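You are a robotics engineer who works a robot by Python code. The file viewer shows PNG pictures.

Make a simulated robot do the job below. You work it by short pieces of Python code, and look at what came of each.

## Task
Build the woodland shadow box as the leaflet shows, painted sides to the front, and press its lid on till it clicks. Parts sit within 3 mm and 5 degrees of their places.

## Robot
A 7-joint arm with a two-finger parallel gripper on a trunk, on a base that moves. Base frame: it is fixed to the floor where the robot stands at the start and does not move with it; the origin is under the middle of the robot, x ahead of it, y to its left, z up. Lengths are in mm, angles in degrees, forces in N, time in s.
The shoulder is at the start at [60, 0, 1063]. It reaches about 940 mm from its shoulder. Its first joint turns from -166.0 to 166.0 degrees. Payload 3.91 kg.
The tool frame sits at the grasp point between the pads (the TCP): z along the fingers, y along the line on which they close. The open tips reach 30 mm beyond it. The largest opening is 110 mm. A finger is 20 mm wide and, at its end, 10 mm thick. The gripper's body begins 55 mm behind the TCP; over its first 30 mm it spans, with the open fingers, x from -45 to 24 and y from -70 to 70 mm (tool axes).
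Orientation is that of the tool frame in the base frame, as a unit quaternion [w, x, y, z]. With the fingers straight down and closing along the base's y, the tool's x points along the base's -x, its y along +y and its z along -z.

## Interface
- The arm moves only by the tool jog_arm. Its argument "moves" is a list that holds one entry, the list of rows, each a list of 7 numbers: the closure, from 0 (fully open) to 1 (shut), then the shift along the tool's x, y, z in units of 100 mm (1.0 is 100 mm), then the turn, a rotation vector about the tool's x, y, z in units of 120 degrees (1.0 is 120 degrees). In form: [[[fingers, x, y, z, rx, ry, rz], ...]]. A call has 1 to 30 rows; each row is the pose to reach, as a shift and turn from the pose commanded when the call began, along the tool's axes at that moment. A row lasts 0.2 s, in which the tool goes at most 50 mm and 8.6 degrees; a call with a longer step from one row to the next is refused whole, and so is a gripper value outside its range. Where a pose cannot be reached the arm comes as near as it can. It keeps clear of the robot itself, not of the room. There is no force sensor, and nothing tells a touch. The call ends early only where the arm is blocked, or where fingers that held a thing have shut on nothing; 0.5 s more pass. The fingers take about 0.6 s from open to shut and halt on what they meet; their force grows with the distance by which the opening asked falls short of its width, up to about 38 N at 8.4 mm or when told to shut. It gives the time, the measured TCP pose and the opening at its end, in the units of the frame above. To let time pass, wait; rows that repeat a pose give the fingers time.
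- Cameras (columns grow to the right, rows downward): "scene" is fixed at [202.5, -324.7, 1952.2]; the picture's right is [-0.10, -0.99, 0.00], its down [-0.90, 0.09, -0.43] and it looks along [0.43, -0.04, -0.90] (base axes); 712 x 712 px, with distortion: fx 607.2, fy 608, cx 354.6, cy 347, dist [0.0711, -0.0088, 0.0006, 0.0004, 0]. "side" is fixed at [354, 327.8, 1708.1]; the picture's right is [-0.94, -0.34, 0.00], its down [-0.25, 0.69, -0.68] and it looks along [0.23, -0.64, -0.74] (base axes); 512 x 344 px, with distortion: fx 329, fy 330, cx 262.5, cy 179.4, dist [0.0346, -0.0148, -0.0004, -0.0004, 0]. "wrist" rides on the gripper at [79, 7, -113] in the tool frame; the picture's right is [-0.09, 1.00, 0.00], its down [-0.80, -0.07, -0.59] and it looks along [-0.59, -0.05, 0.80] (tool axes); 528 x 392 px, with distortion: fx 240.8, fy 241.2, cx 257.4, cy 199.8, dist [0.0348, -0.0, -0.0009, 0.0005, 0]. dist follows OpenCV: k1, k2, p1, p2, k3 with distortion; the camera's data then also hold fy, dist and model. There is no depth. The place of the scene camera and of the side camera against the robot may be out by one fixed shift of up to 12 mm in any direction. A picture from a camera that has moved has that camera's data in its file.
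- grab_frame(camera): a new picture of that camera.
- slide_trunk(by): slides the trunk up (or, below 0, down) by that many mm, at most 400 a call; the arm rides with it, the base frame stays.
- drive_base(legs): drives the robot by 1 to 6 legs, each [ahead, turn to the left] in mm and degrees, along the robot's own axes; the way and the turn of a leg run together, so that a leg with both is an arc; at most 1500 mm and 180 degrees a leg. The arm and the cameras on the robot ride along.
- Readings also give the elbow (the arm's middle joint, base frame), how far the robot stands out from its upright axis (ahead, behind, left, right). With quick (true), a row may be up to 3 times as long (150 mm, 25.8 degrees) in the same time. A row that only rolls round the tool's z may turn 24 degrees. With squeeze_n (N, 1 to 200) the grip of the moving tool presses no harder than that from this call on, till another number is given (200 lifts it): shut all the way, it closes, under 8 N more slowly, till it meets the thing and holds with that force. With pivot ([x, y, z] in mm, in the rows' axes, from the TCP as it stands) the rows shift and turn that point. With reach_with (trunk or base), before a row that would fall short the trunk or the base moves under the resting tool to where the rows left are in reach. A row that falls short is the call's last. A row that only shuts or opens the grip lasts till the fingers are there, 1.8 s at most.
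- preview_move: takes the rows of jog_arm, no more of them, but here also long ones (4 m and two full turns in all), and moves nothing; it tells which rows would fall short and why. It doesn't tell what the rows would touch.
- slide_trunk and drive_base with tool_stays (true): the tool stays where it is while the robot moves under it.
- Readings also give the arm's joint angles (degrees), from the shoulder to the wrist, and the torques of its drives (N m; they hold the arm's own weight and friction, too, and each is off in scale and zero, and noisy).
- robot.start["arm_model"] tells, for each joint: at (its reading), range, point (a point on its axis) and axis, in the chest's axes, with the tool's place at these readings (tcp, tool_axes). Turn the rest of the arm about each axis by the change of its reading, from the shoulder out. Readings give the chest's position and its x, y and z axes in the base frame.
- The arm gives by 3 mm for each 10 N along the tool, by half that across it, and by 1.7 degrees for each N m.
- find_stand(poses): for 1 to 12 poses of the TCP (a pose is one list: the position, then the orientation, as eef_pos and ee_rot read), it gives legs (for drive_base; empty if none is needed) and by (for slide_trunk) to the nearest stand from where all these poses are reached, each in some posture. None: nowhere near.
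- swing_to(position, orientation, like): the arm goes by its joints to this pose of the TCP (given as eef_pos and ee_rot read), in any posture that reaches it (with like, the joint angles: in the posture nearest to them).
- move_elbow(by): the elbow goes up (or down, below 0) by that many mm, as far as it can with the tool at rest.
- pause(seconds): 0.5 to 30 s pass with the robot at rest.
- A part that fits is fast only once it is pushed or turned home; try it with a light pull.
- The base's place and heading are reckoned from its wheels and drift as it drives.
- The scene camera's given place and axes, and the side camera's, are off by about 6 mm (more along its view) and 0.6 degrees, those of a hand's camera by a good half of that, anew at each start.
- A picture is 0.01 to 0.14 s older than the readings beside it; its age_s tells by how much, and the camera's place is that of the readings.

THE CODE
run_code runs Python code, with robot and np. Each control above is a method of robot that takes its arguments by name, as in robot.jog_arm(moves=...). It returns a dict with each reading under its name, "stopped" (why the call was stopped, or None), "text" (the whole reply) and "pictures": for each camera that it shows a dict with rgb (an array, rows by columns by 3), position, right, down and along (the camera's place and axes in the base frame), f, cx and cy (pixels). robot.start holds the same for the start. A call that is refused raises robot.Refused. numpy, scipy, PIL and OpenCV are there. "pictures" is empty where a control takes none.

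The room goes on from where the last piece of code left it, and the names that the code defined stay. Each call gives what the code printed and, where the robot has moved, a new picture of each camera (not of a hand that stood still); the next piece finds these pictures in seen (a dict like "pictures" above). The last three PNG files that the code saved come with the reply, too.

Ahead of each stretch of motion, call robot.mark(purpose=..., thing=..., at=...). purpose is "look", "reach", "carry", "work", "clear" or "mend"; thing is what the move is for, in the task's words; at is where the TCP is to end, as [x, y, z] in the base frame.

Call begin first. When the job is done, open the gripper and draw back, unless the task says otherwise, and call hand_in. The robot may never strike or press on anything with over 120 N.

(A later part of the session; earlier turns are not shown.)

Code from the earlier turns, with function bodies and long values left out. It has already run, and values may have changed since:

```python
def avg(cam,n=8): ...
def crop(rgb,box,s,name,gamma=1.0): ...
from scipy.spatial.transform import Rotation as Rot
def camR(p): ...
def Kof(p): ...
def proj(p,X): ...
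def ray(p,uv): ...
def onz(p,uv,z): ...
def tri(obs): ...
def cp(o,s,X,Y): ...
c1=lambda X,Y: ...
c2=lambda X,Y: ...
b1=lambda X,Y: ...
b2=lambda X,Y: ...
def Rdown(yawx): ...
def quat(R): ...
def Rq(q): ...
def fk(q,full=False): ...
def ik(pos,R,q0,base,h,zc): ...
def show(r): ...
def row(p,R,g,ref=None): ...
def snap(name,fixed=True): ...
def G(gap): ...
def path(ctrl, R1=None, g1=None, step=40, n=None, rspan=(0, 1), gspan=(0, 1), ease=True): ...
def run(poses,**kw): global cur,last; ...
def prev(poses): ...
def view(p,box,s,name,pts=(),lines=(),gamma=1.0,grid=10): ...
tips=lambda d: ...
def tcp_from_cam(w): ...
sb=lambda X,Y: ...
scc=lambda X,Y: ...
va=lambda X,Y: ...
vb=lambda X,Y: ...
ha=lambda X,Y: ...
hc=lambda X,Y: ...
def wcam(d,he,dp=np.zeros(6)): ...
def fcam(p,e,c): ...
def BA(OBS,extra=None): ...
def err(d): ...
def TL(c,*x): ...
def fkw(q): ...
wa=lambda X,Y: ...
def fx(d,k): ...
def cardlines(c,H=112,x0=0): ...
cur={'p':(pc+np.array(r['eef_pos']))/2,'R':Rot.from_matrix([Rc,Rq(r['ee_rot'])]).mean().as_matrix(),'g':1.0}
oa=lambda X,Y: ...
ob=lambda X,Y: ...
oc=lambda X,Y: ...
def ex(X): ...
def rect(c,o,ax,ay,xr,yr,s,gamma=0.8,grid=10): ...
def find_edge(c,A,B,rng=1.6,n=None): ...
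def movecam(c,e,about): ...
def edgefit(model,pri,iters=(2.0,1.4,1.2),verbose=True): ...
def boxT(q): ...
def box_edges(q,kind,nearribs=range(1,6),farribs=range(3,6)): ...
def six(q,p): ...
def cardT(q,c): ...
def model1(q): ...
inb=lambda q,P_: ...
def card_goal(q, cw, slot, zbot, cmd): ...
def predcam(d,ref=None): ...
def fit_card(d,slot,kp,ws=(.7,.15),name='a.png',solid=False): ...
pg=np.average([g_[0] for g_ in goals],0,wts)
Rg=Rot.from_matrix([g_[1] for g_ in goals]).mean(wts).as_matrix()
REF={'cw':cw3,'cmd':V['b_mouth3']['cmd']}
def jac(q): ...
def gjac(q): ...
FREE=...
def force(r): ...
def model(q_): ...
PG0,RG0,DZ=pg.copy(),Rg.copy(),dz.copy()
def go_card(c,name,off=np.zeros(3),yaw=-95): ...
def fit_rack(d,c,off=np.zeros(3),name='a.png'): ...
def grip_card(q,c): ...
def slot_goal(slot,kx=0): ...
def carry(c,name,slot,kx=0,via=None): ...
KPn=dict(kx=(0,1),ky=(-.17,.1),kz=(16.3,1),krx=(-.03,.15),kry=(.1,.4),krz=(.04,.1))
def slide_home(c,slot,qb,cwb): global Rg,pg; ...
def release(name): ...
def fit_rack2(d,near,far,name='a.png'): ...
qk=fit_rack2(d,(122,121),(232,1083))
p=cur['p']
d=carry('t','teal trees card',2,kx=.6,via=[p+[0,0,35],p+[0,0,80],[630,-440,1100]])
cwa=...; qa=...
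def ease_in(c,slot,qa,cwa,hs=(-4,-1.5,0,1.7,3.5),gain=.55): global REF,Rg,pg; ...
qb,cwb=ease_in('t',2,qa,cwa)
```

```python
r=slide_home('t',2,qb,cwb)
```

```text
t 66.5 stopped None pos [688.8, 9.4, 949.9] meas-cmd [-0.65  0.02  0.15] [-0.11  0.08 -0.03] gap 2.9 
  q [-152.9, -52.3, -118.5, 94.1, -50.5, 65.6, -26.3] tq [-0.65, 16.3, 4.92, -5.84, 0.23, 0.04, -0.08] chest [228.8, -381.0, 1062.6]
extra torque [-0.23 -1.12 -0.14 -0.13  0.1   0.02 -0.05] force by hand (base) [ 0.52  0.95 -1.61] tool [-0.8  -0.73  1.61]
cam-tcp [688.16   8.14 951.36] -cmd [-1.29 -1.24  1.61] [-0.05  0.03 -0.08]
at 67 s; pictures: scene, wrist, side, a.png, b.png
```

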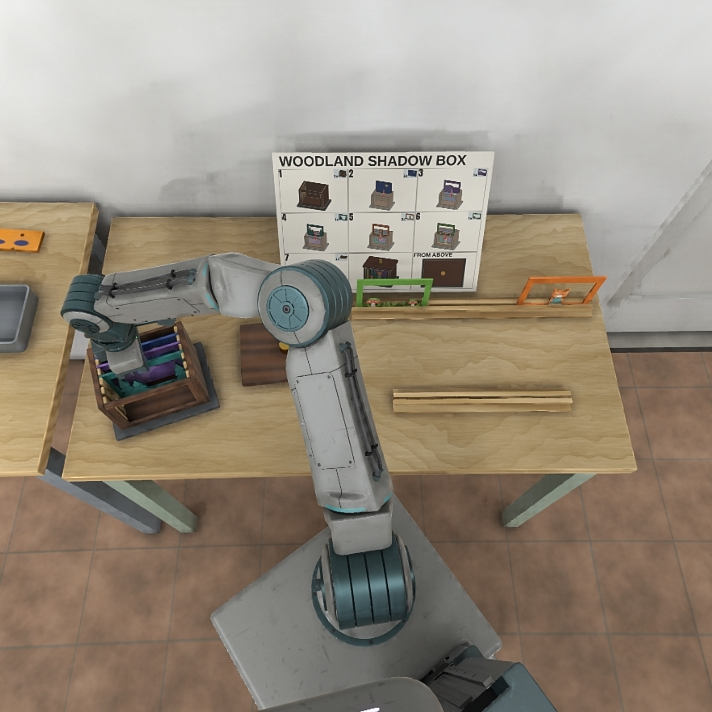

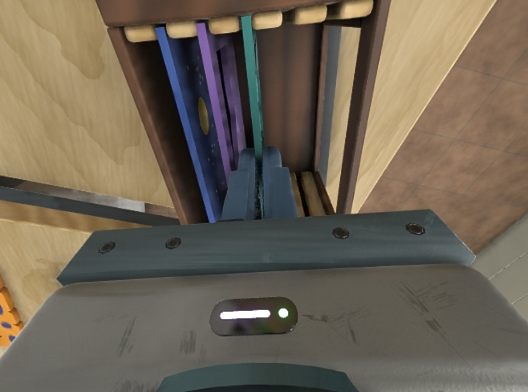

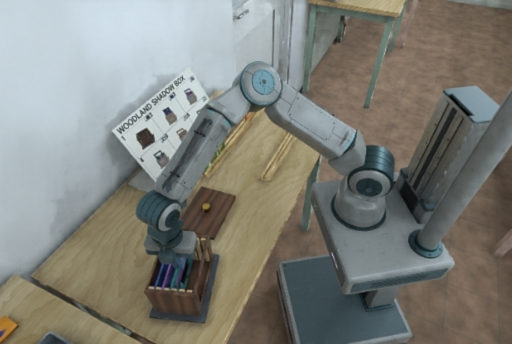

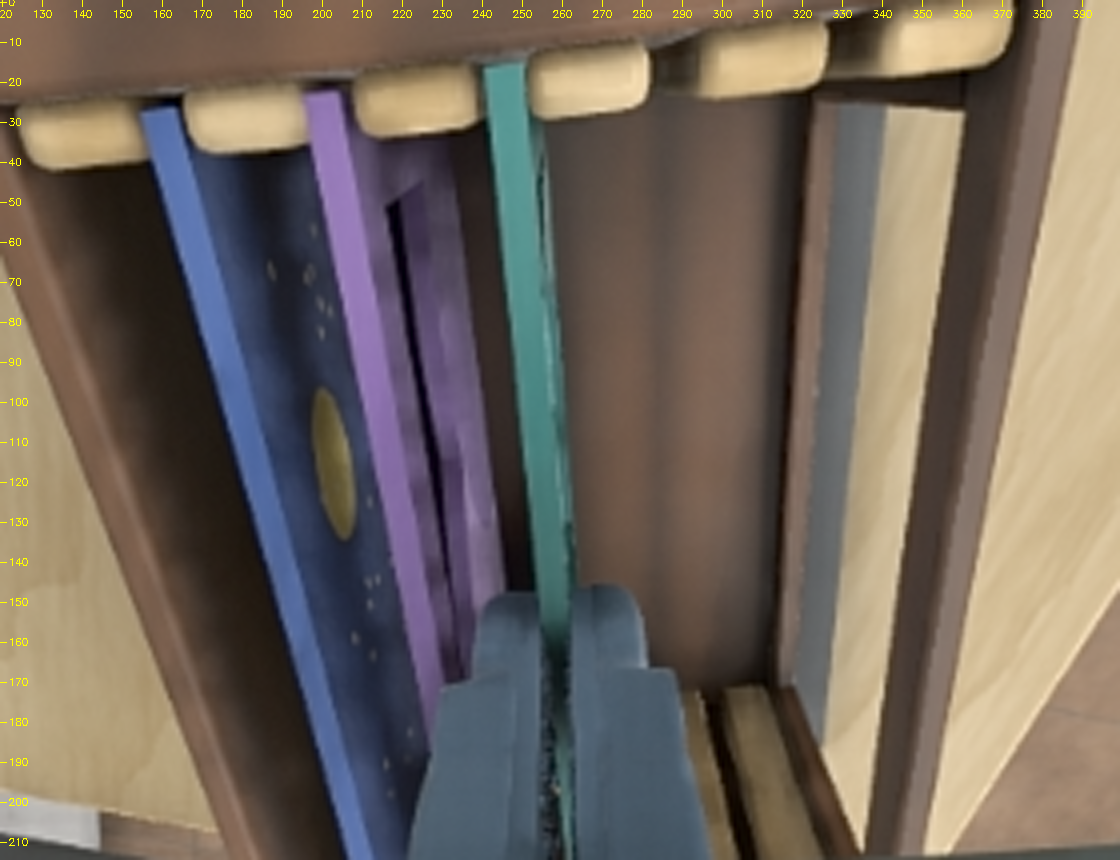

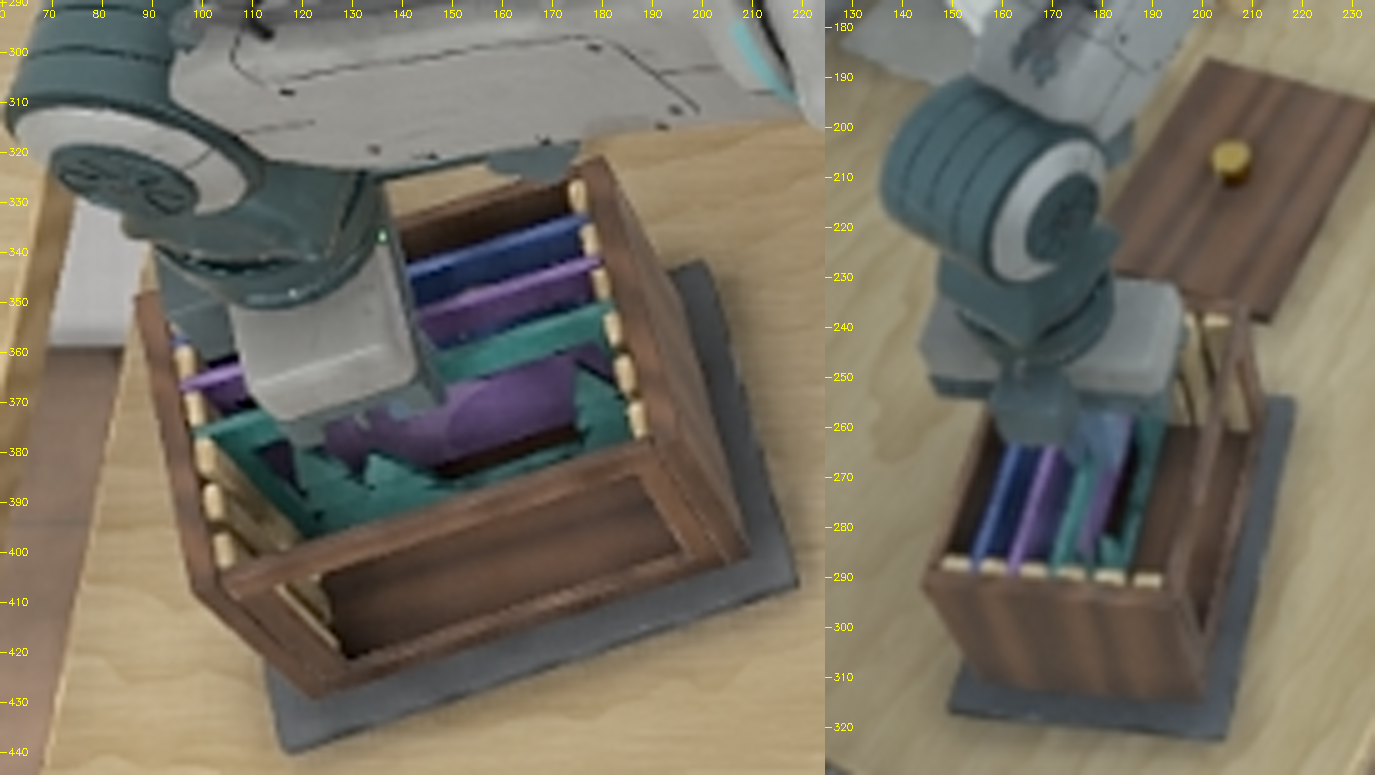

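```python
r=release('teal trees card')
d=go_card('o','orange fox card',off=np.array([-1,-1,0]))
if d: view(d['w'],(215,0,305,220),5,'a.png')
```

```text
t 67.1 stopped None pos [689.1, 9.4, 949.6] meas-cmd [-0.35  0.02 -0.15] [-0.04  0.17 -0.03] gap 9.4 
  q [-152.8, -52.3, -118.4, 94.0, -50.4, 65.6, -26.4] tq [-1.12, 17.35, 4.92, -6.08, 0.04, 0.09, -0.01] chest [228.8, -380.9, 1062.5]
21 every row is in reach
t 72.6 stopped None pos [802.1, -809.7, 983.1] meas-cmd [-0.11  1.48 -1.9 ] [ 0.08  0.08 -0.27] gap 25.3 
  q [-90.2, -68.7, -118.9, 43.7, -54.7, 87.3, -107.5] tq [-0.63, 22.68, 3.81, -5.61, 0.04, 0.06, 0.0] chest [229.0, -381.1, 1062.5]
cam-tcp [ 803.71 -809.41  984.14] -cmd [ 1.5   1.77 -0.86] [ 0.12  0.03 -0.14]
at 73 s; pictures: scene, wrist, side, a.png
```

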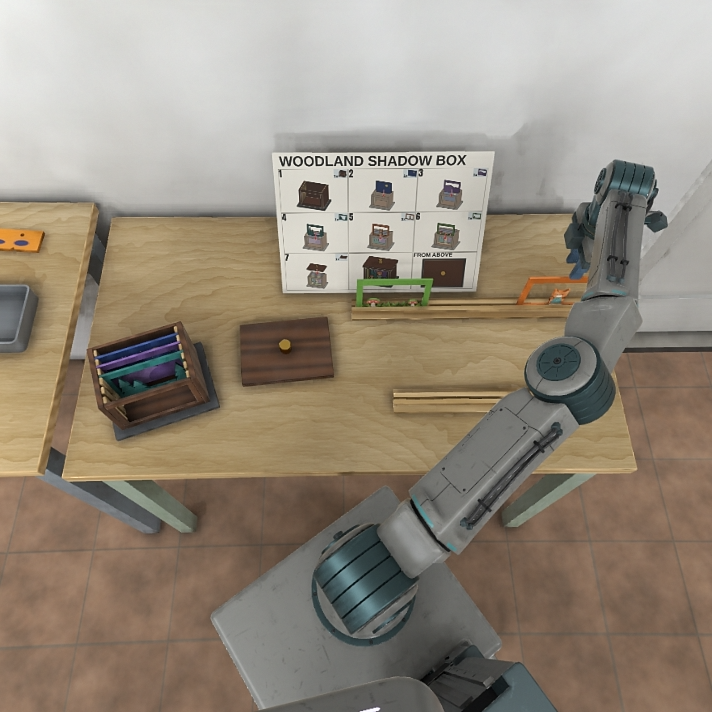

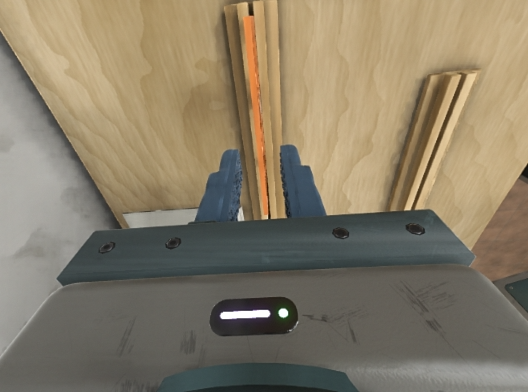

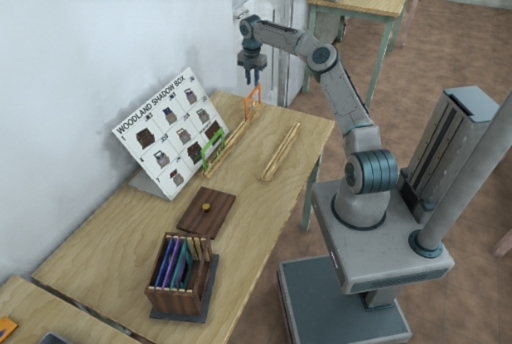

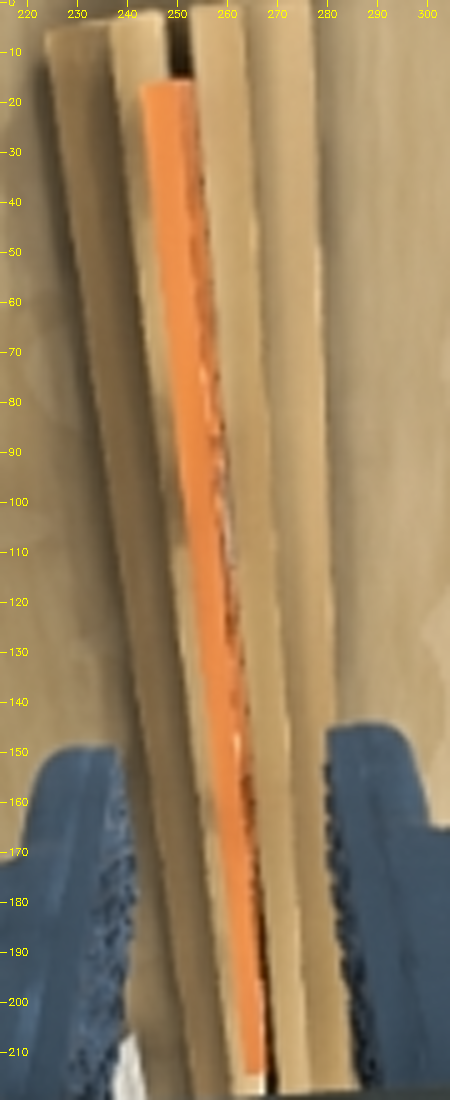

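```python
qk=fit_rack2(d,(141,85),(245,1075),name='b.png')
if abs(qk['kx'])<3 and abs(qk['ky'])<3 and abs(qk['kz']-61)<2.5:
    qk['ky']*=.7
    r=grip_card(qk,'o')
```

```text
edges 10 rms px 0.07
[ 0.68 -1.18 61.68 -0.35] {'kx': 0.71, 'ky': -1.33, 'kz': 61.65, 'kry': 0.1, 'krz': -0.46}
t 74.2 stopped None pos [803.3, -811.0, 940.4] meas-cmd [0.23 0.97 0.75] [0.23 0.15 0.08] gap 2.6 
  q [-89.6, -71.6, -119.5, 45.9, -56.2, 83.5, -106.9] tq [-1.05, 22.29, 3.61, -5.36, 0.04, 0.03, -0.09] chest [228.8, -381.1, 1062.5]
extra torque [-0.63 -1.09 -0.5  -0.23 -0.09  0.01 -0.06] force by hand (base) [ 0.85 -0.84 -1.56] tool [ 0.77 -0.92  1.56]
cam-tcp [ 803.4  -810.7   939.23] -cmd [ 0.33  1.27 -0.42] [ 0.28  0.21 -0.07]
at 74 s; pictures: scene, wrist, side, b.png, a.png
```

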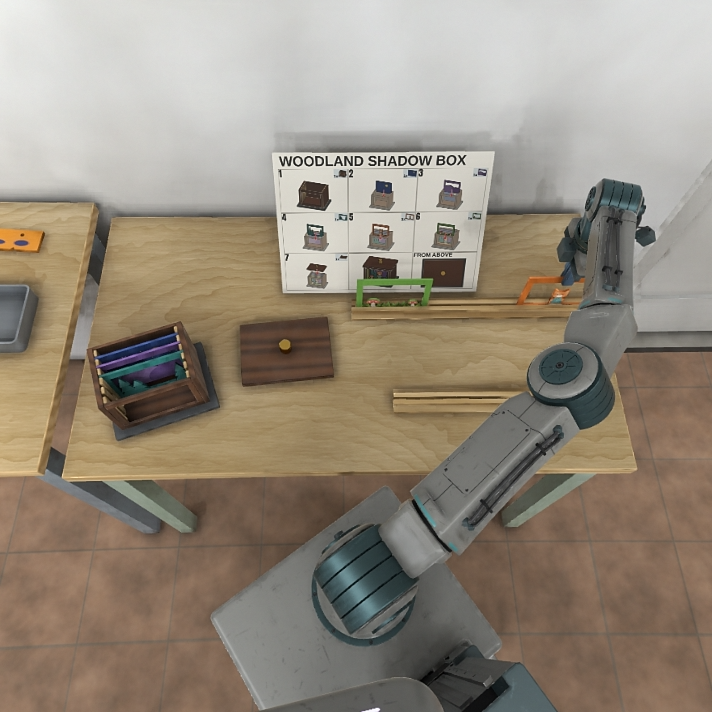

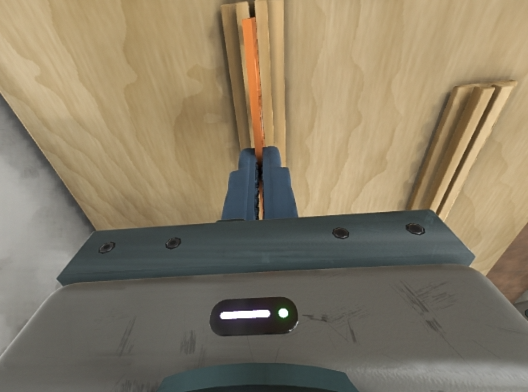

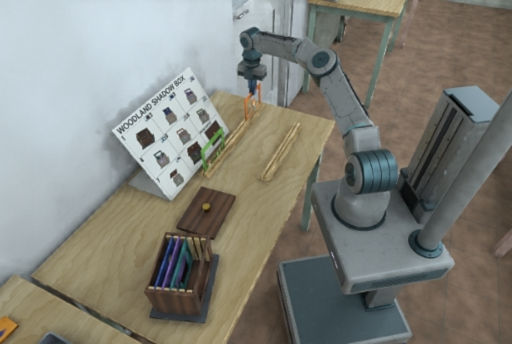

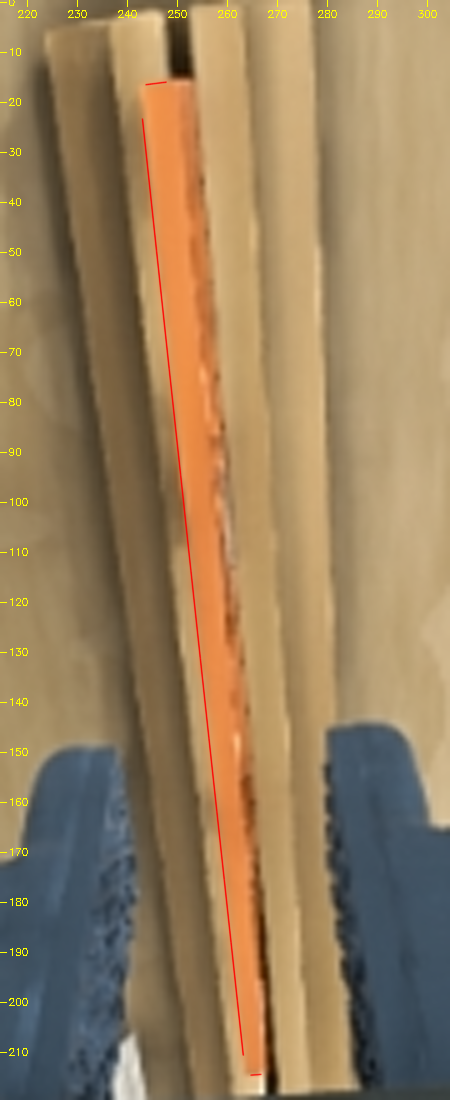

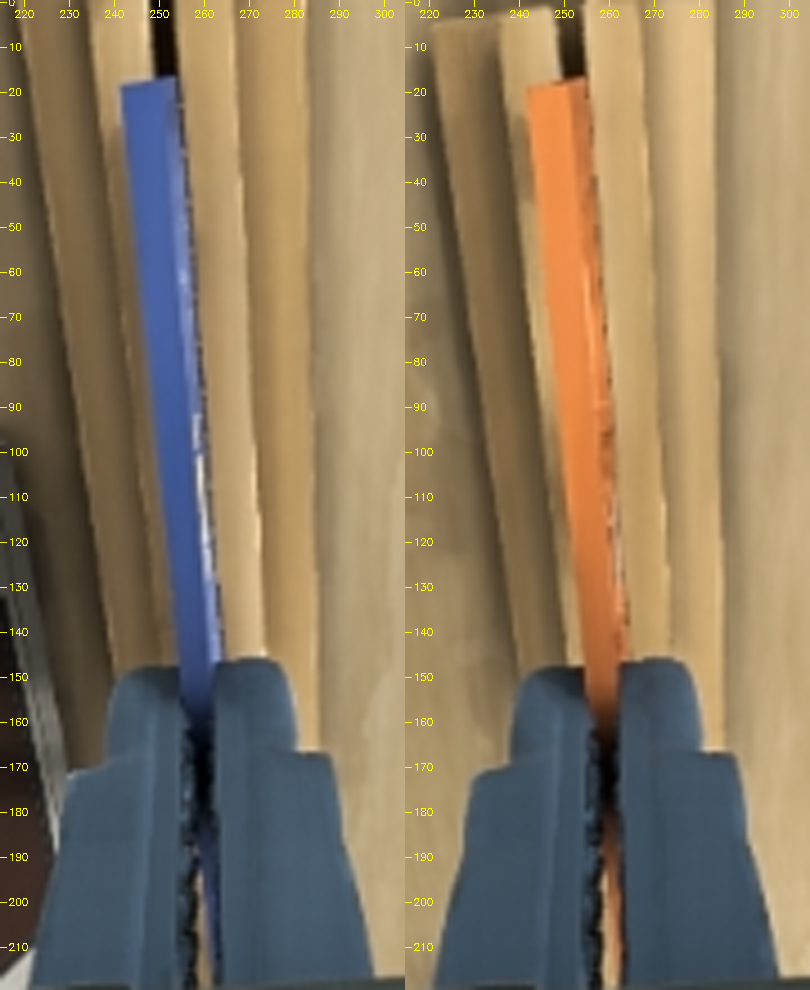

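```python
PG0=PG0+np.array([.4,-.5,.2])
def carry(c,name,slot,kx=0,via=None):
    p=cur['p']; g=slot_goal(slot,kx); t=g-DZ*8
    ps=path(via+[[t[0],t[1]-25,1108],t],RG0,step=47,rspan=(.15,.9))
    tx=robot.preview_move(moves=[[row(*x) for x in ps+[(g+DZ*h,RG0,1) for h in(30,60,90,118)]]])['text']; print(len(ps),tx)
    if 'every row is in reach' not in tx: return None
    robot.mark(purpose='carry',thing=name,at=[g[0],g[1],951])
    r=run(ps); d=snap(c+'_over'); err(d); FREE.append((r['joint angles'],r['joint torques'])); return d
p=cur['p']
d=carry('o','orange fox card',3,kx=-.3,via=[p+[0,0,25],p+[0,0,65],[730,-690,1085]])
if d: qa,cwa=fit_card(d,3,KPn,ws=(1.2,.25))
```

```text
22 every row is in reach
t 79.9 stopped None pos [671.1, 4.7, 1074.2] meas-cmd [ 0.73  0.73 -0.03] [-0.08 -0.17 -0.23] gap 2.6 
  q [-150.3, -40.6, -113.7, 89.8, -38.4, 75.0, -32.5] tq [-0.1, 15.84, 4.54, -7.02, 0.09, -0.02, 0.02] chest [228.8, -380.8, 1062.7]
cam-tcp [ 670.59    4.54 1073.97] -cmd [ 0.22  0.57 -0.26] [-0.09 -0.03 -0.28]
edges 83 rms px 0.32
{'kx': -0.43, 'ky': -0.31, 'kz': 17.73, 'krx': -0.13, 'kry': -0.04, 'krz': -0.02, 'w0': 2.09, 'w1': -0.0, 'w2': 1.59, 'w3': 0.04, 'w4': 0.13, 'w5': -0.06}
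[  -0.6    -1.16 -122.25]
[  -0.6    -1.15 -122.9 ]
[-1.11 -0.61 -7.28]
[-1.11 -0.6  -7.94]
at 80 s; pictures: scene, wrist, side, a.png, b.png
```

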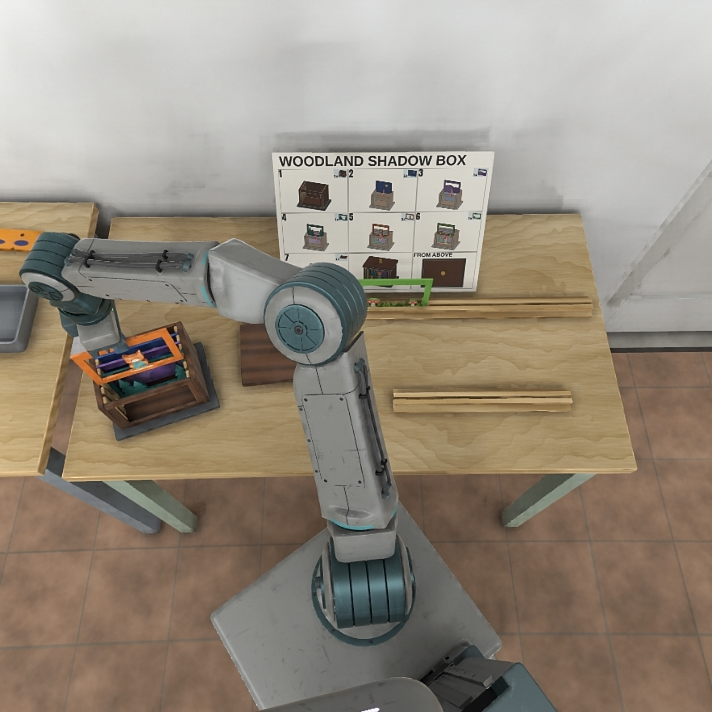

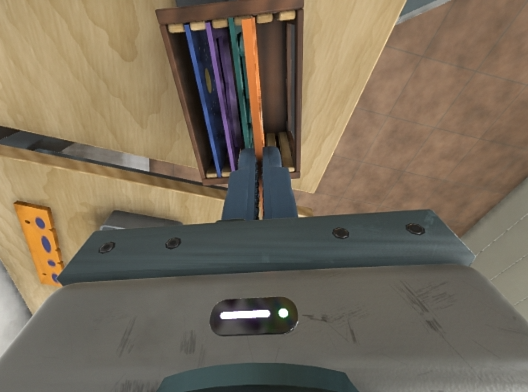

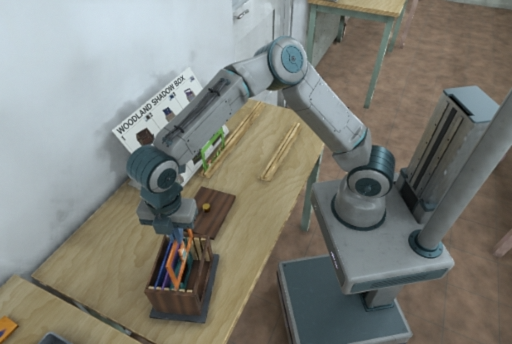

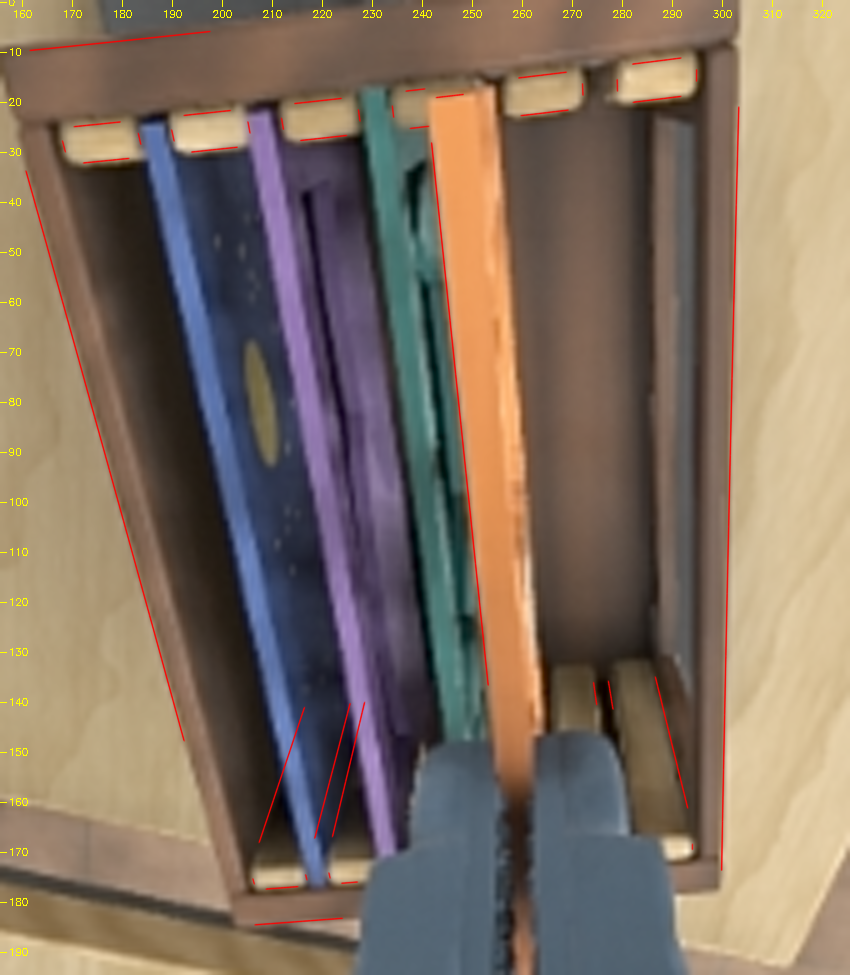

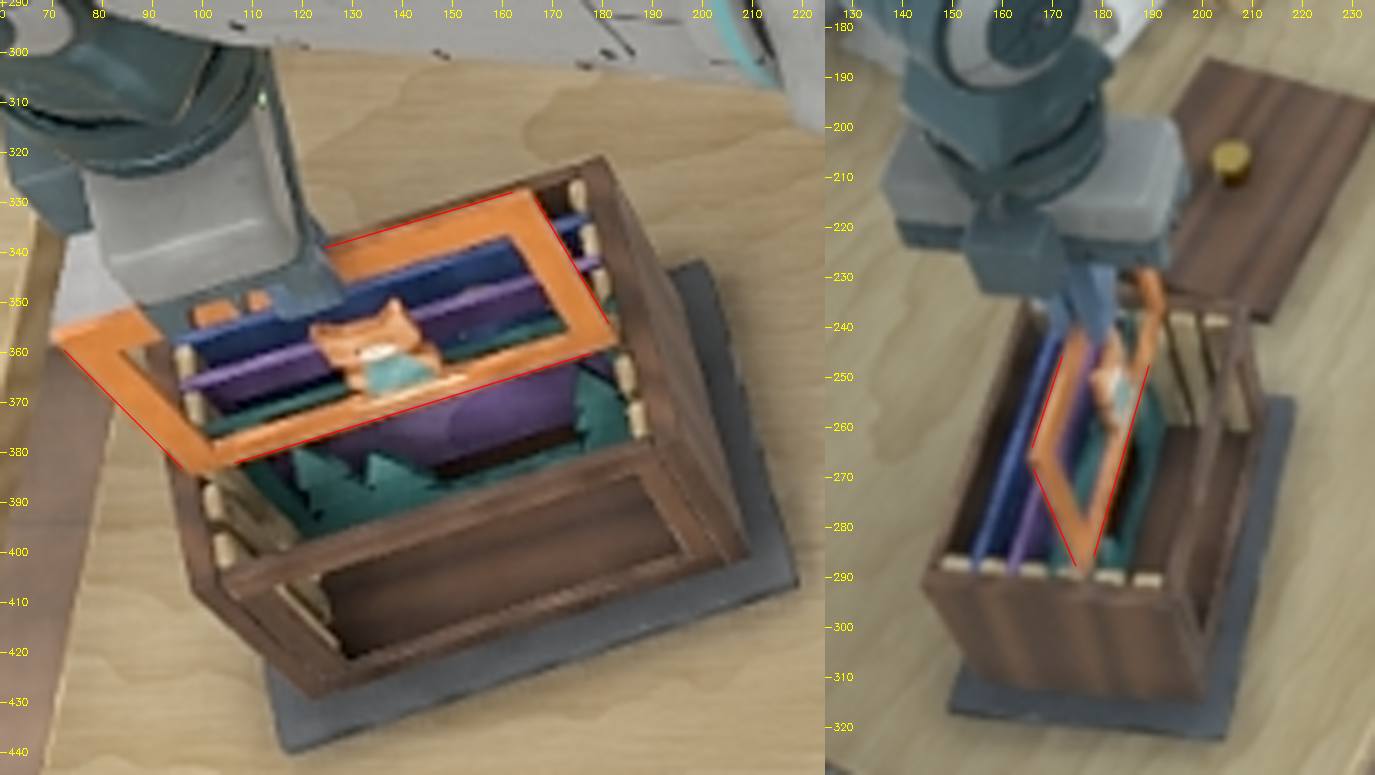

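```python
qb,cwb=ease_in('o',3,qa,cwa)
```

```text
goal [ 669.36    3.14 1066.61] [ 670.42    3.84 1067.6 ] [-0.02 -0.29 -0.  ]
t 81.5 stopped None pos [670.9, 3.9, 1063.2] meas-cmd [ 1.05  0.44 -0.36] [ 0.09  0.03 -0.07] gap 2.6 
  q [-150.1, -41.1, -114.0, 91.1, -39.1, 73.6, -31.9] tq [0.19, 14.77, 4.28, -7.38, 0.18, 0.15, -0.04] chest [228.8, -380.8, 1062.8]
extra torque [ 0.58 -0.71 -0.13 -0.33  0.06  0.13 -0.02] force by hand (base) [ 0.77 -0.14 -0.17] tool [ 0.32 -0.71  0.17]
cam-tcp [ 671.42    2.32 1064.37] -cmd [ 1.58 -1.14  0.81] [ 0.02  0.09 -0.27]
edges 82 rms px 0.29
{'kx': -0.38, 'ky': -0.3, 'kz': 17.88, 'krx': -0.16, 'kry': 0.07, 'krz': 0.03, 'w0': -0.01, 'w1': -0.73, 'w2': -0.88, 'w3': 0.1, 'w4': 0.15, 'w5': 0.03}
[   0.5    -0.24 -110.8 ]
[   0.5    -0.27 -110.95]
[0.38 0.3  4.16]
[0.38 0.27 4.01]
at 81 s; pictures: scene, wrist, side, a.png, b.png
```

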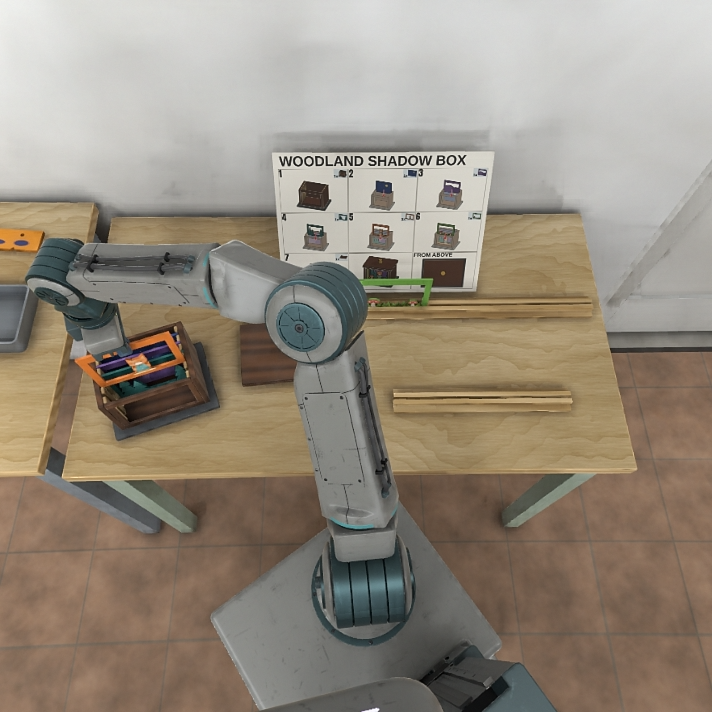

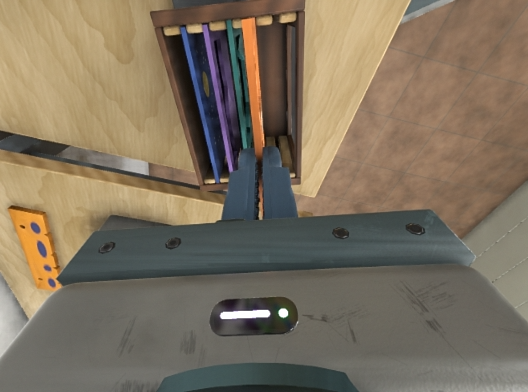

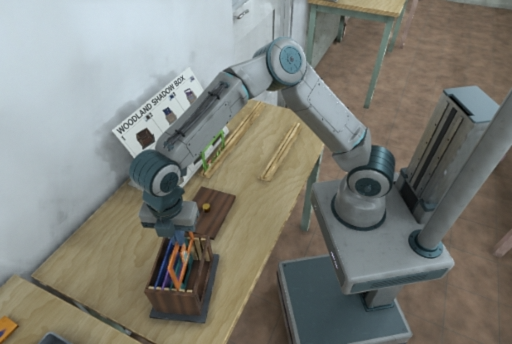

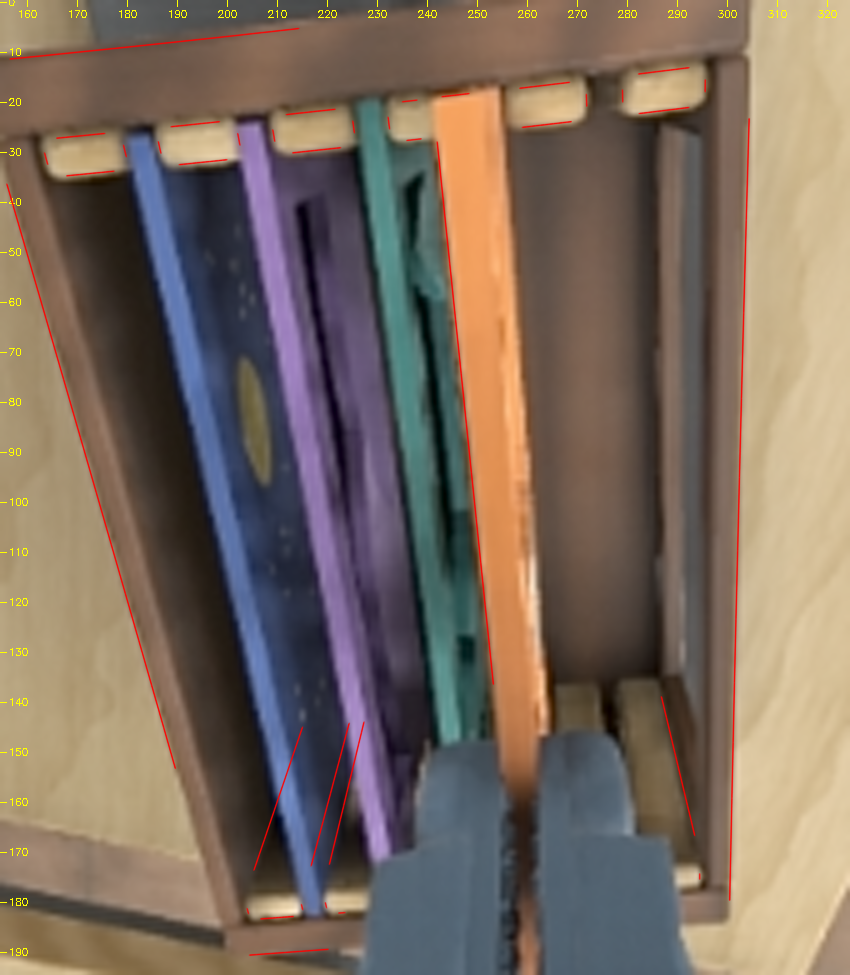

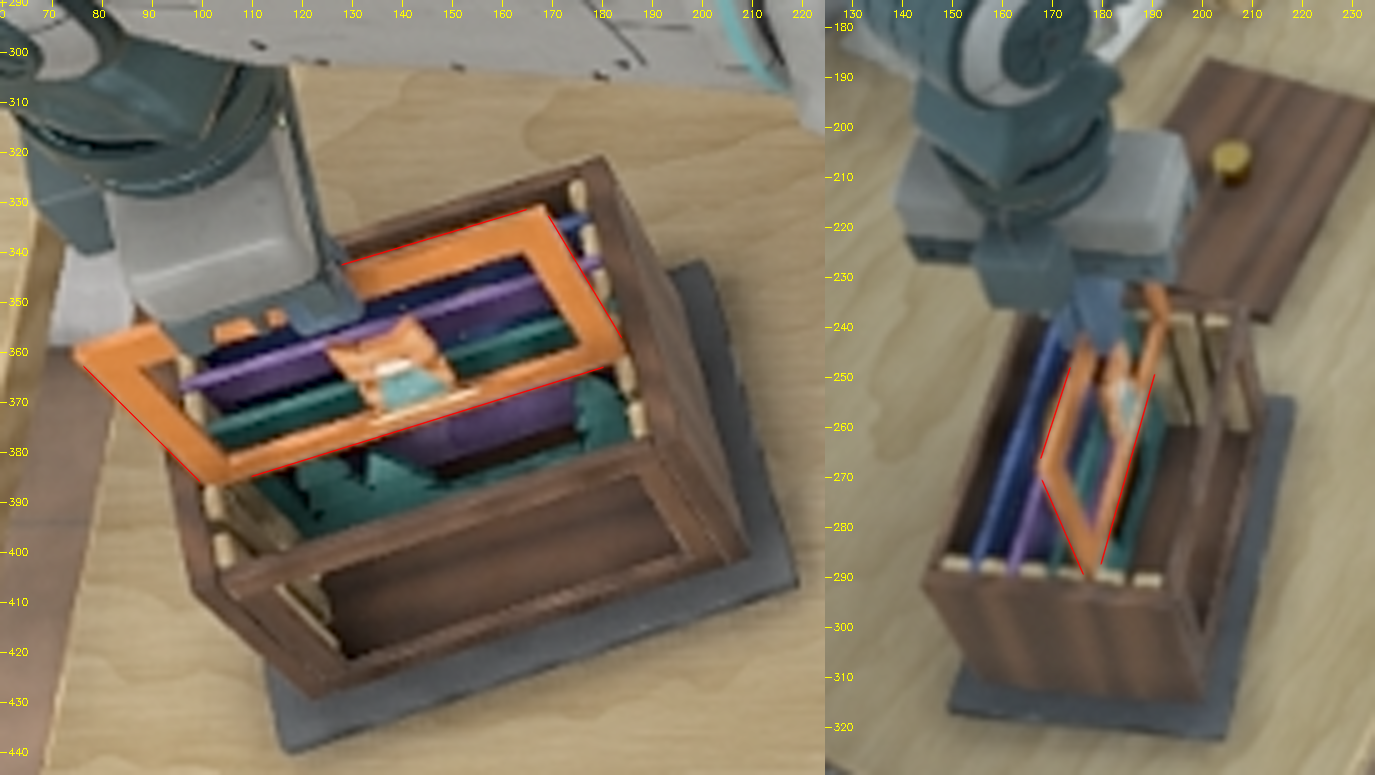

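```python
r=slide_home('o',3,qb,cwb)
```

```text
t 84.3 stopped None pos [670.7, 3.0, 950.6] meas-cmd [ 0.68 -0.2   0.31] [ 0.31 -0.32 -0.07] gap 2.6 
  q [-151.7, -49.8, -118.3, 98.8, -50.0, 62.6, -24.3] tq [-0.93, 15.28, 4.45, -4.74, 0.18, 0.07, -0.05] chest [228.7, -381.2, 1063.1]
extra torque [-0.54 -1.38 -0.47  0.99  0.06  0.05 -0.03] force by hand (base) [-0.91  0.26 -3.08] tool [-0.49  0.85  3.07]
cam-tcp [670.2    2.5  951.84] -cmd [ 0.18 -0.69  1.54] [ 0.21 -0.3  -0.26]
at 84 s; pictures: scene, wrist, side, a.png, b.png
```

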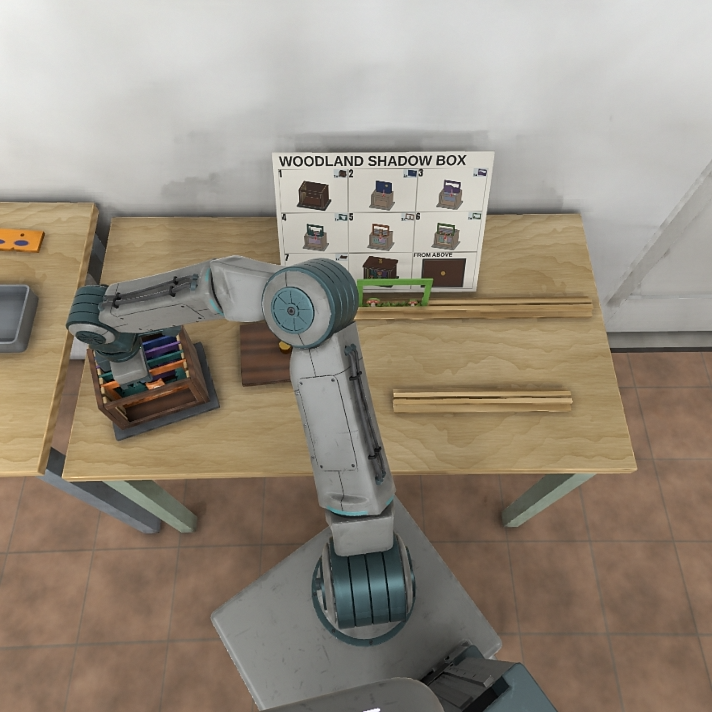

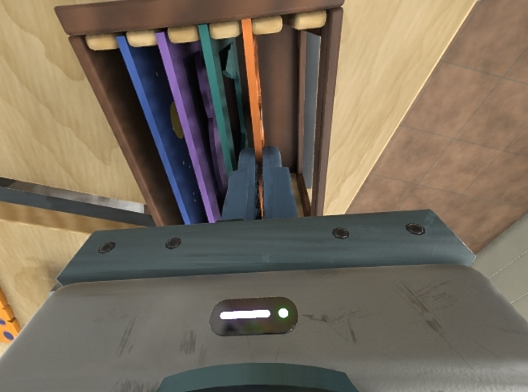

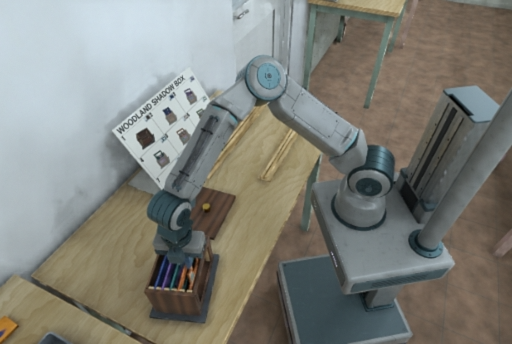

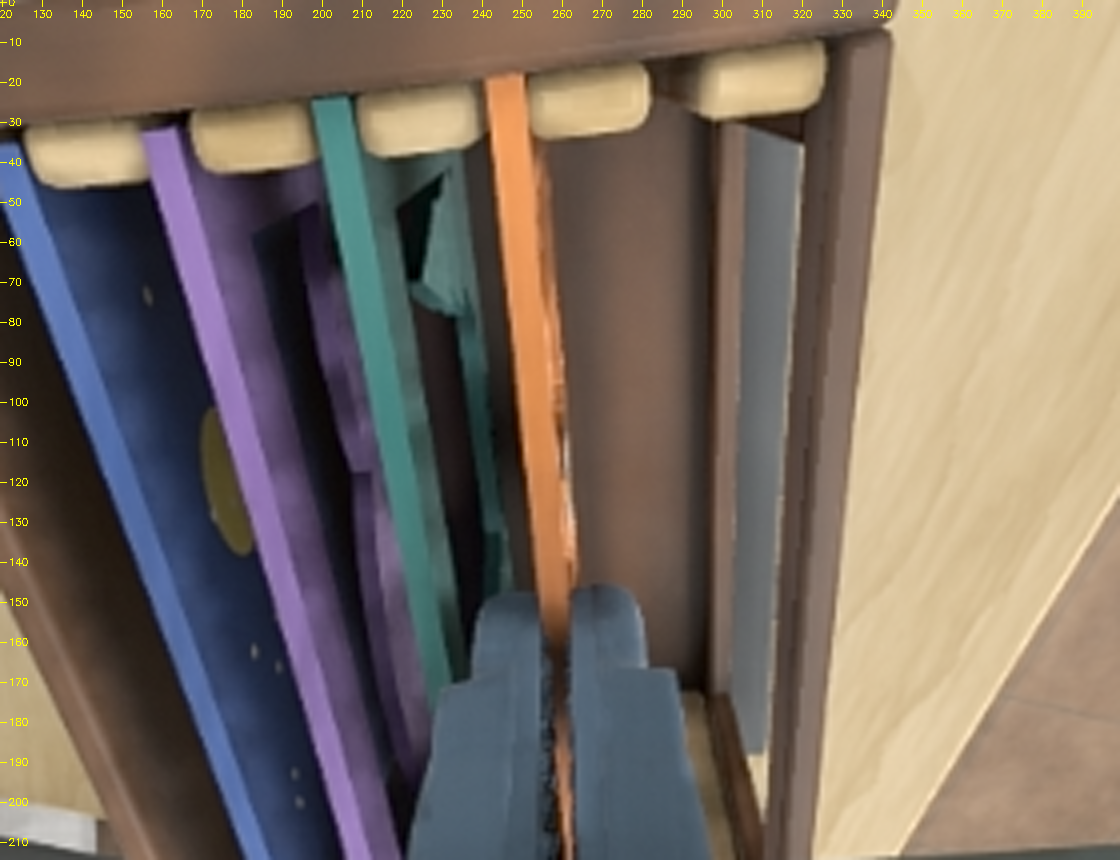

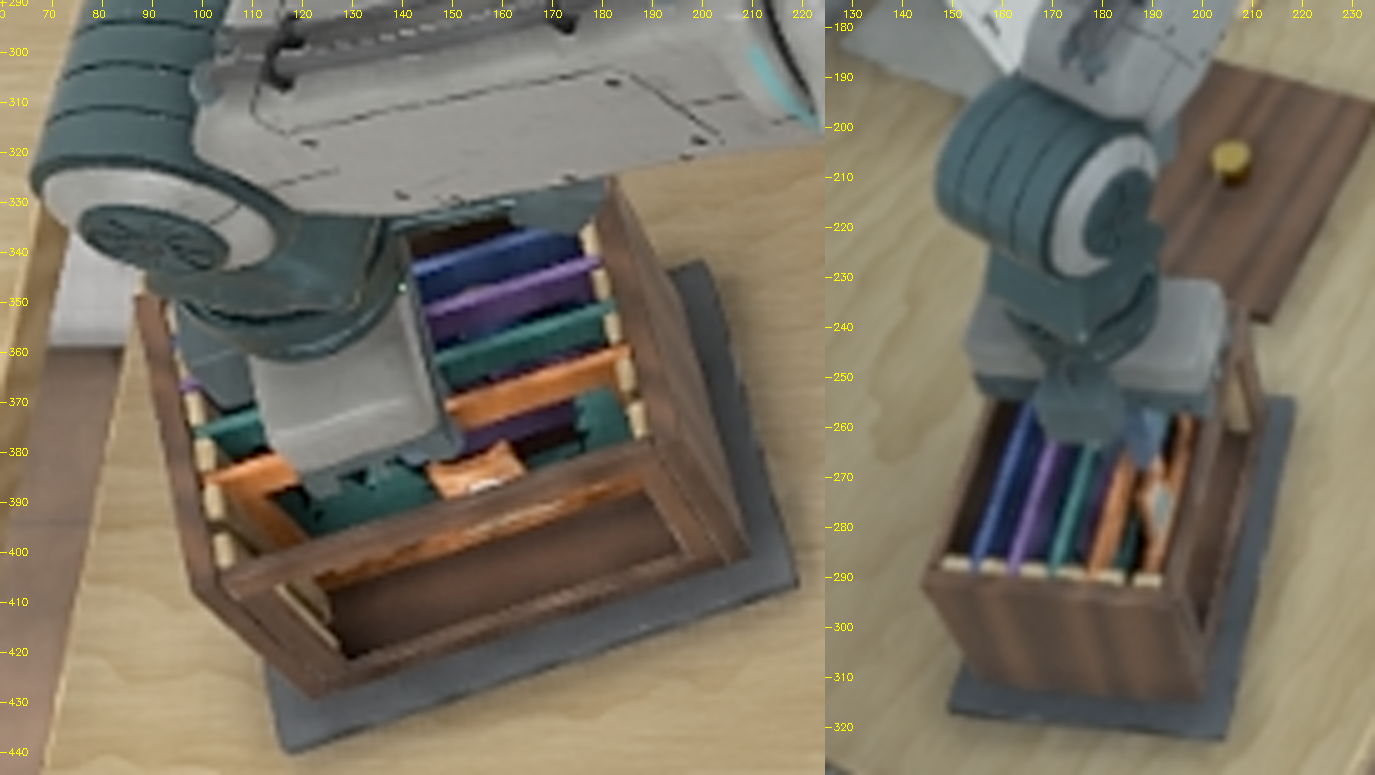

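```python
r=release('orange fox card')
d=go_card('g','green mushroom card',off=np.array([-.3,-.8,0]))
if d: view(d['w'],(215,0,305,220),5,'a.png'); view(d['w'],(0,0,260,280),4,'b.png',grid=0)
```

```text
t 85.0 stopped None pos [671.0, 3.4, 949.3] meas-cmd [ 0.98  0.2  -0.99] [ 0.38 -0.23 -0.07] gap 9.5 
  q [-151.8, -49.9, -118.4, 98.9, -50.1, 62.4, -24.2] tq [-0.54, 16.49, 4.87, -5.85, 0.14, 0.11, -0.04] chest [228.8, -381.0, 1063.0]
15 every row is in reach
t 89.2 stopped None pos [829.9, -473.1, 984.2] meas-cmd [-0.45  0.89 -0.8 ] [ 0.15 -0.17 -0.11] gap 26.3 
  q [-100.0, -51.2, -117.6, 88.5, -47.3, 69.7, -64.4] tq [-0.91, 17.27, 4.75, -6.47, 0.06, 0.05, -0.06] chest [228.8, -381.1, 1062.5]
cam-tcp [ 829.36 -472.37  985.56] -cmd [-0.99  1.62  0.56] [ 0.17 -0.19  0.07]
at 89 s; pictures: scene, wrist, side, a.png, b.png
```

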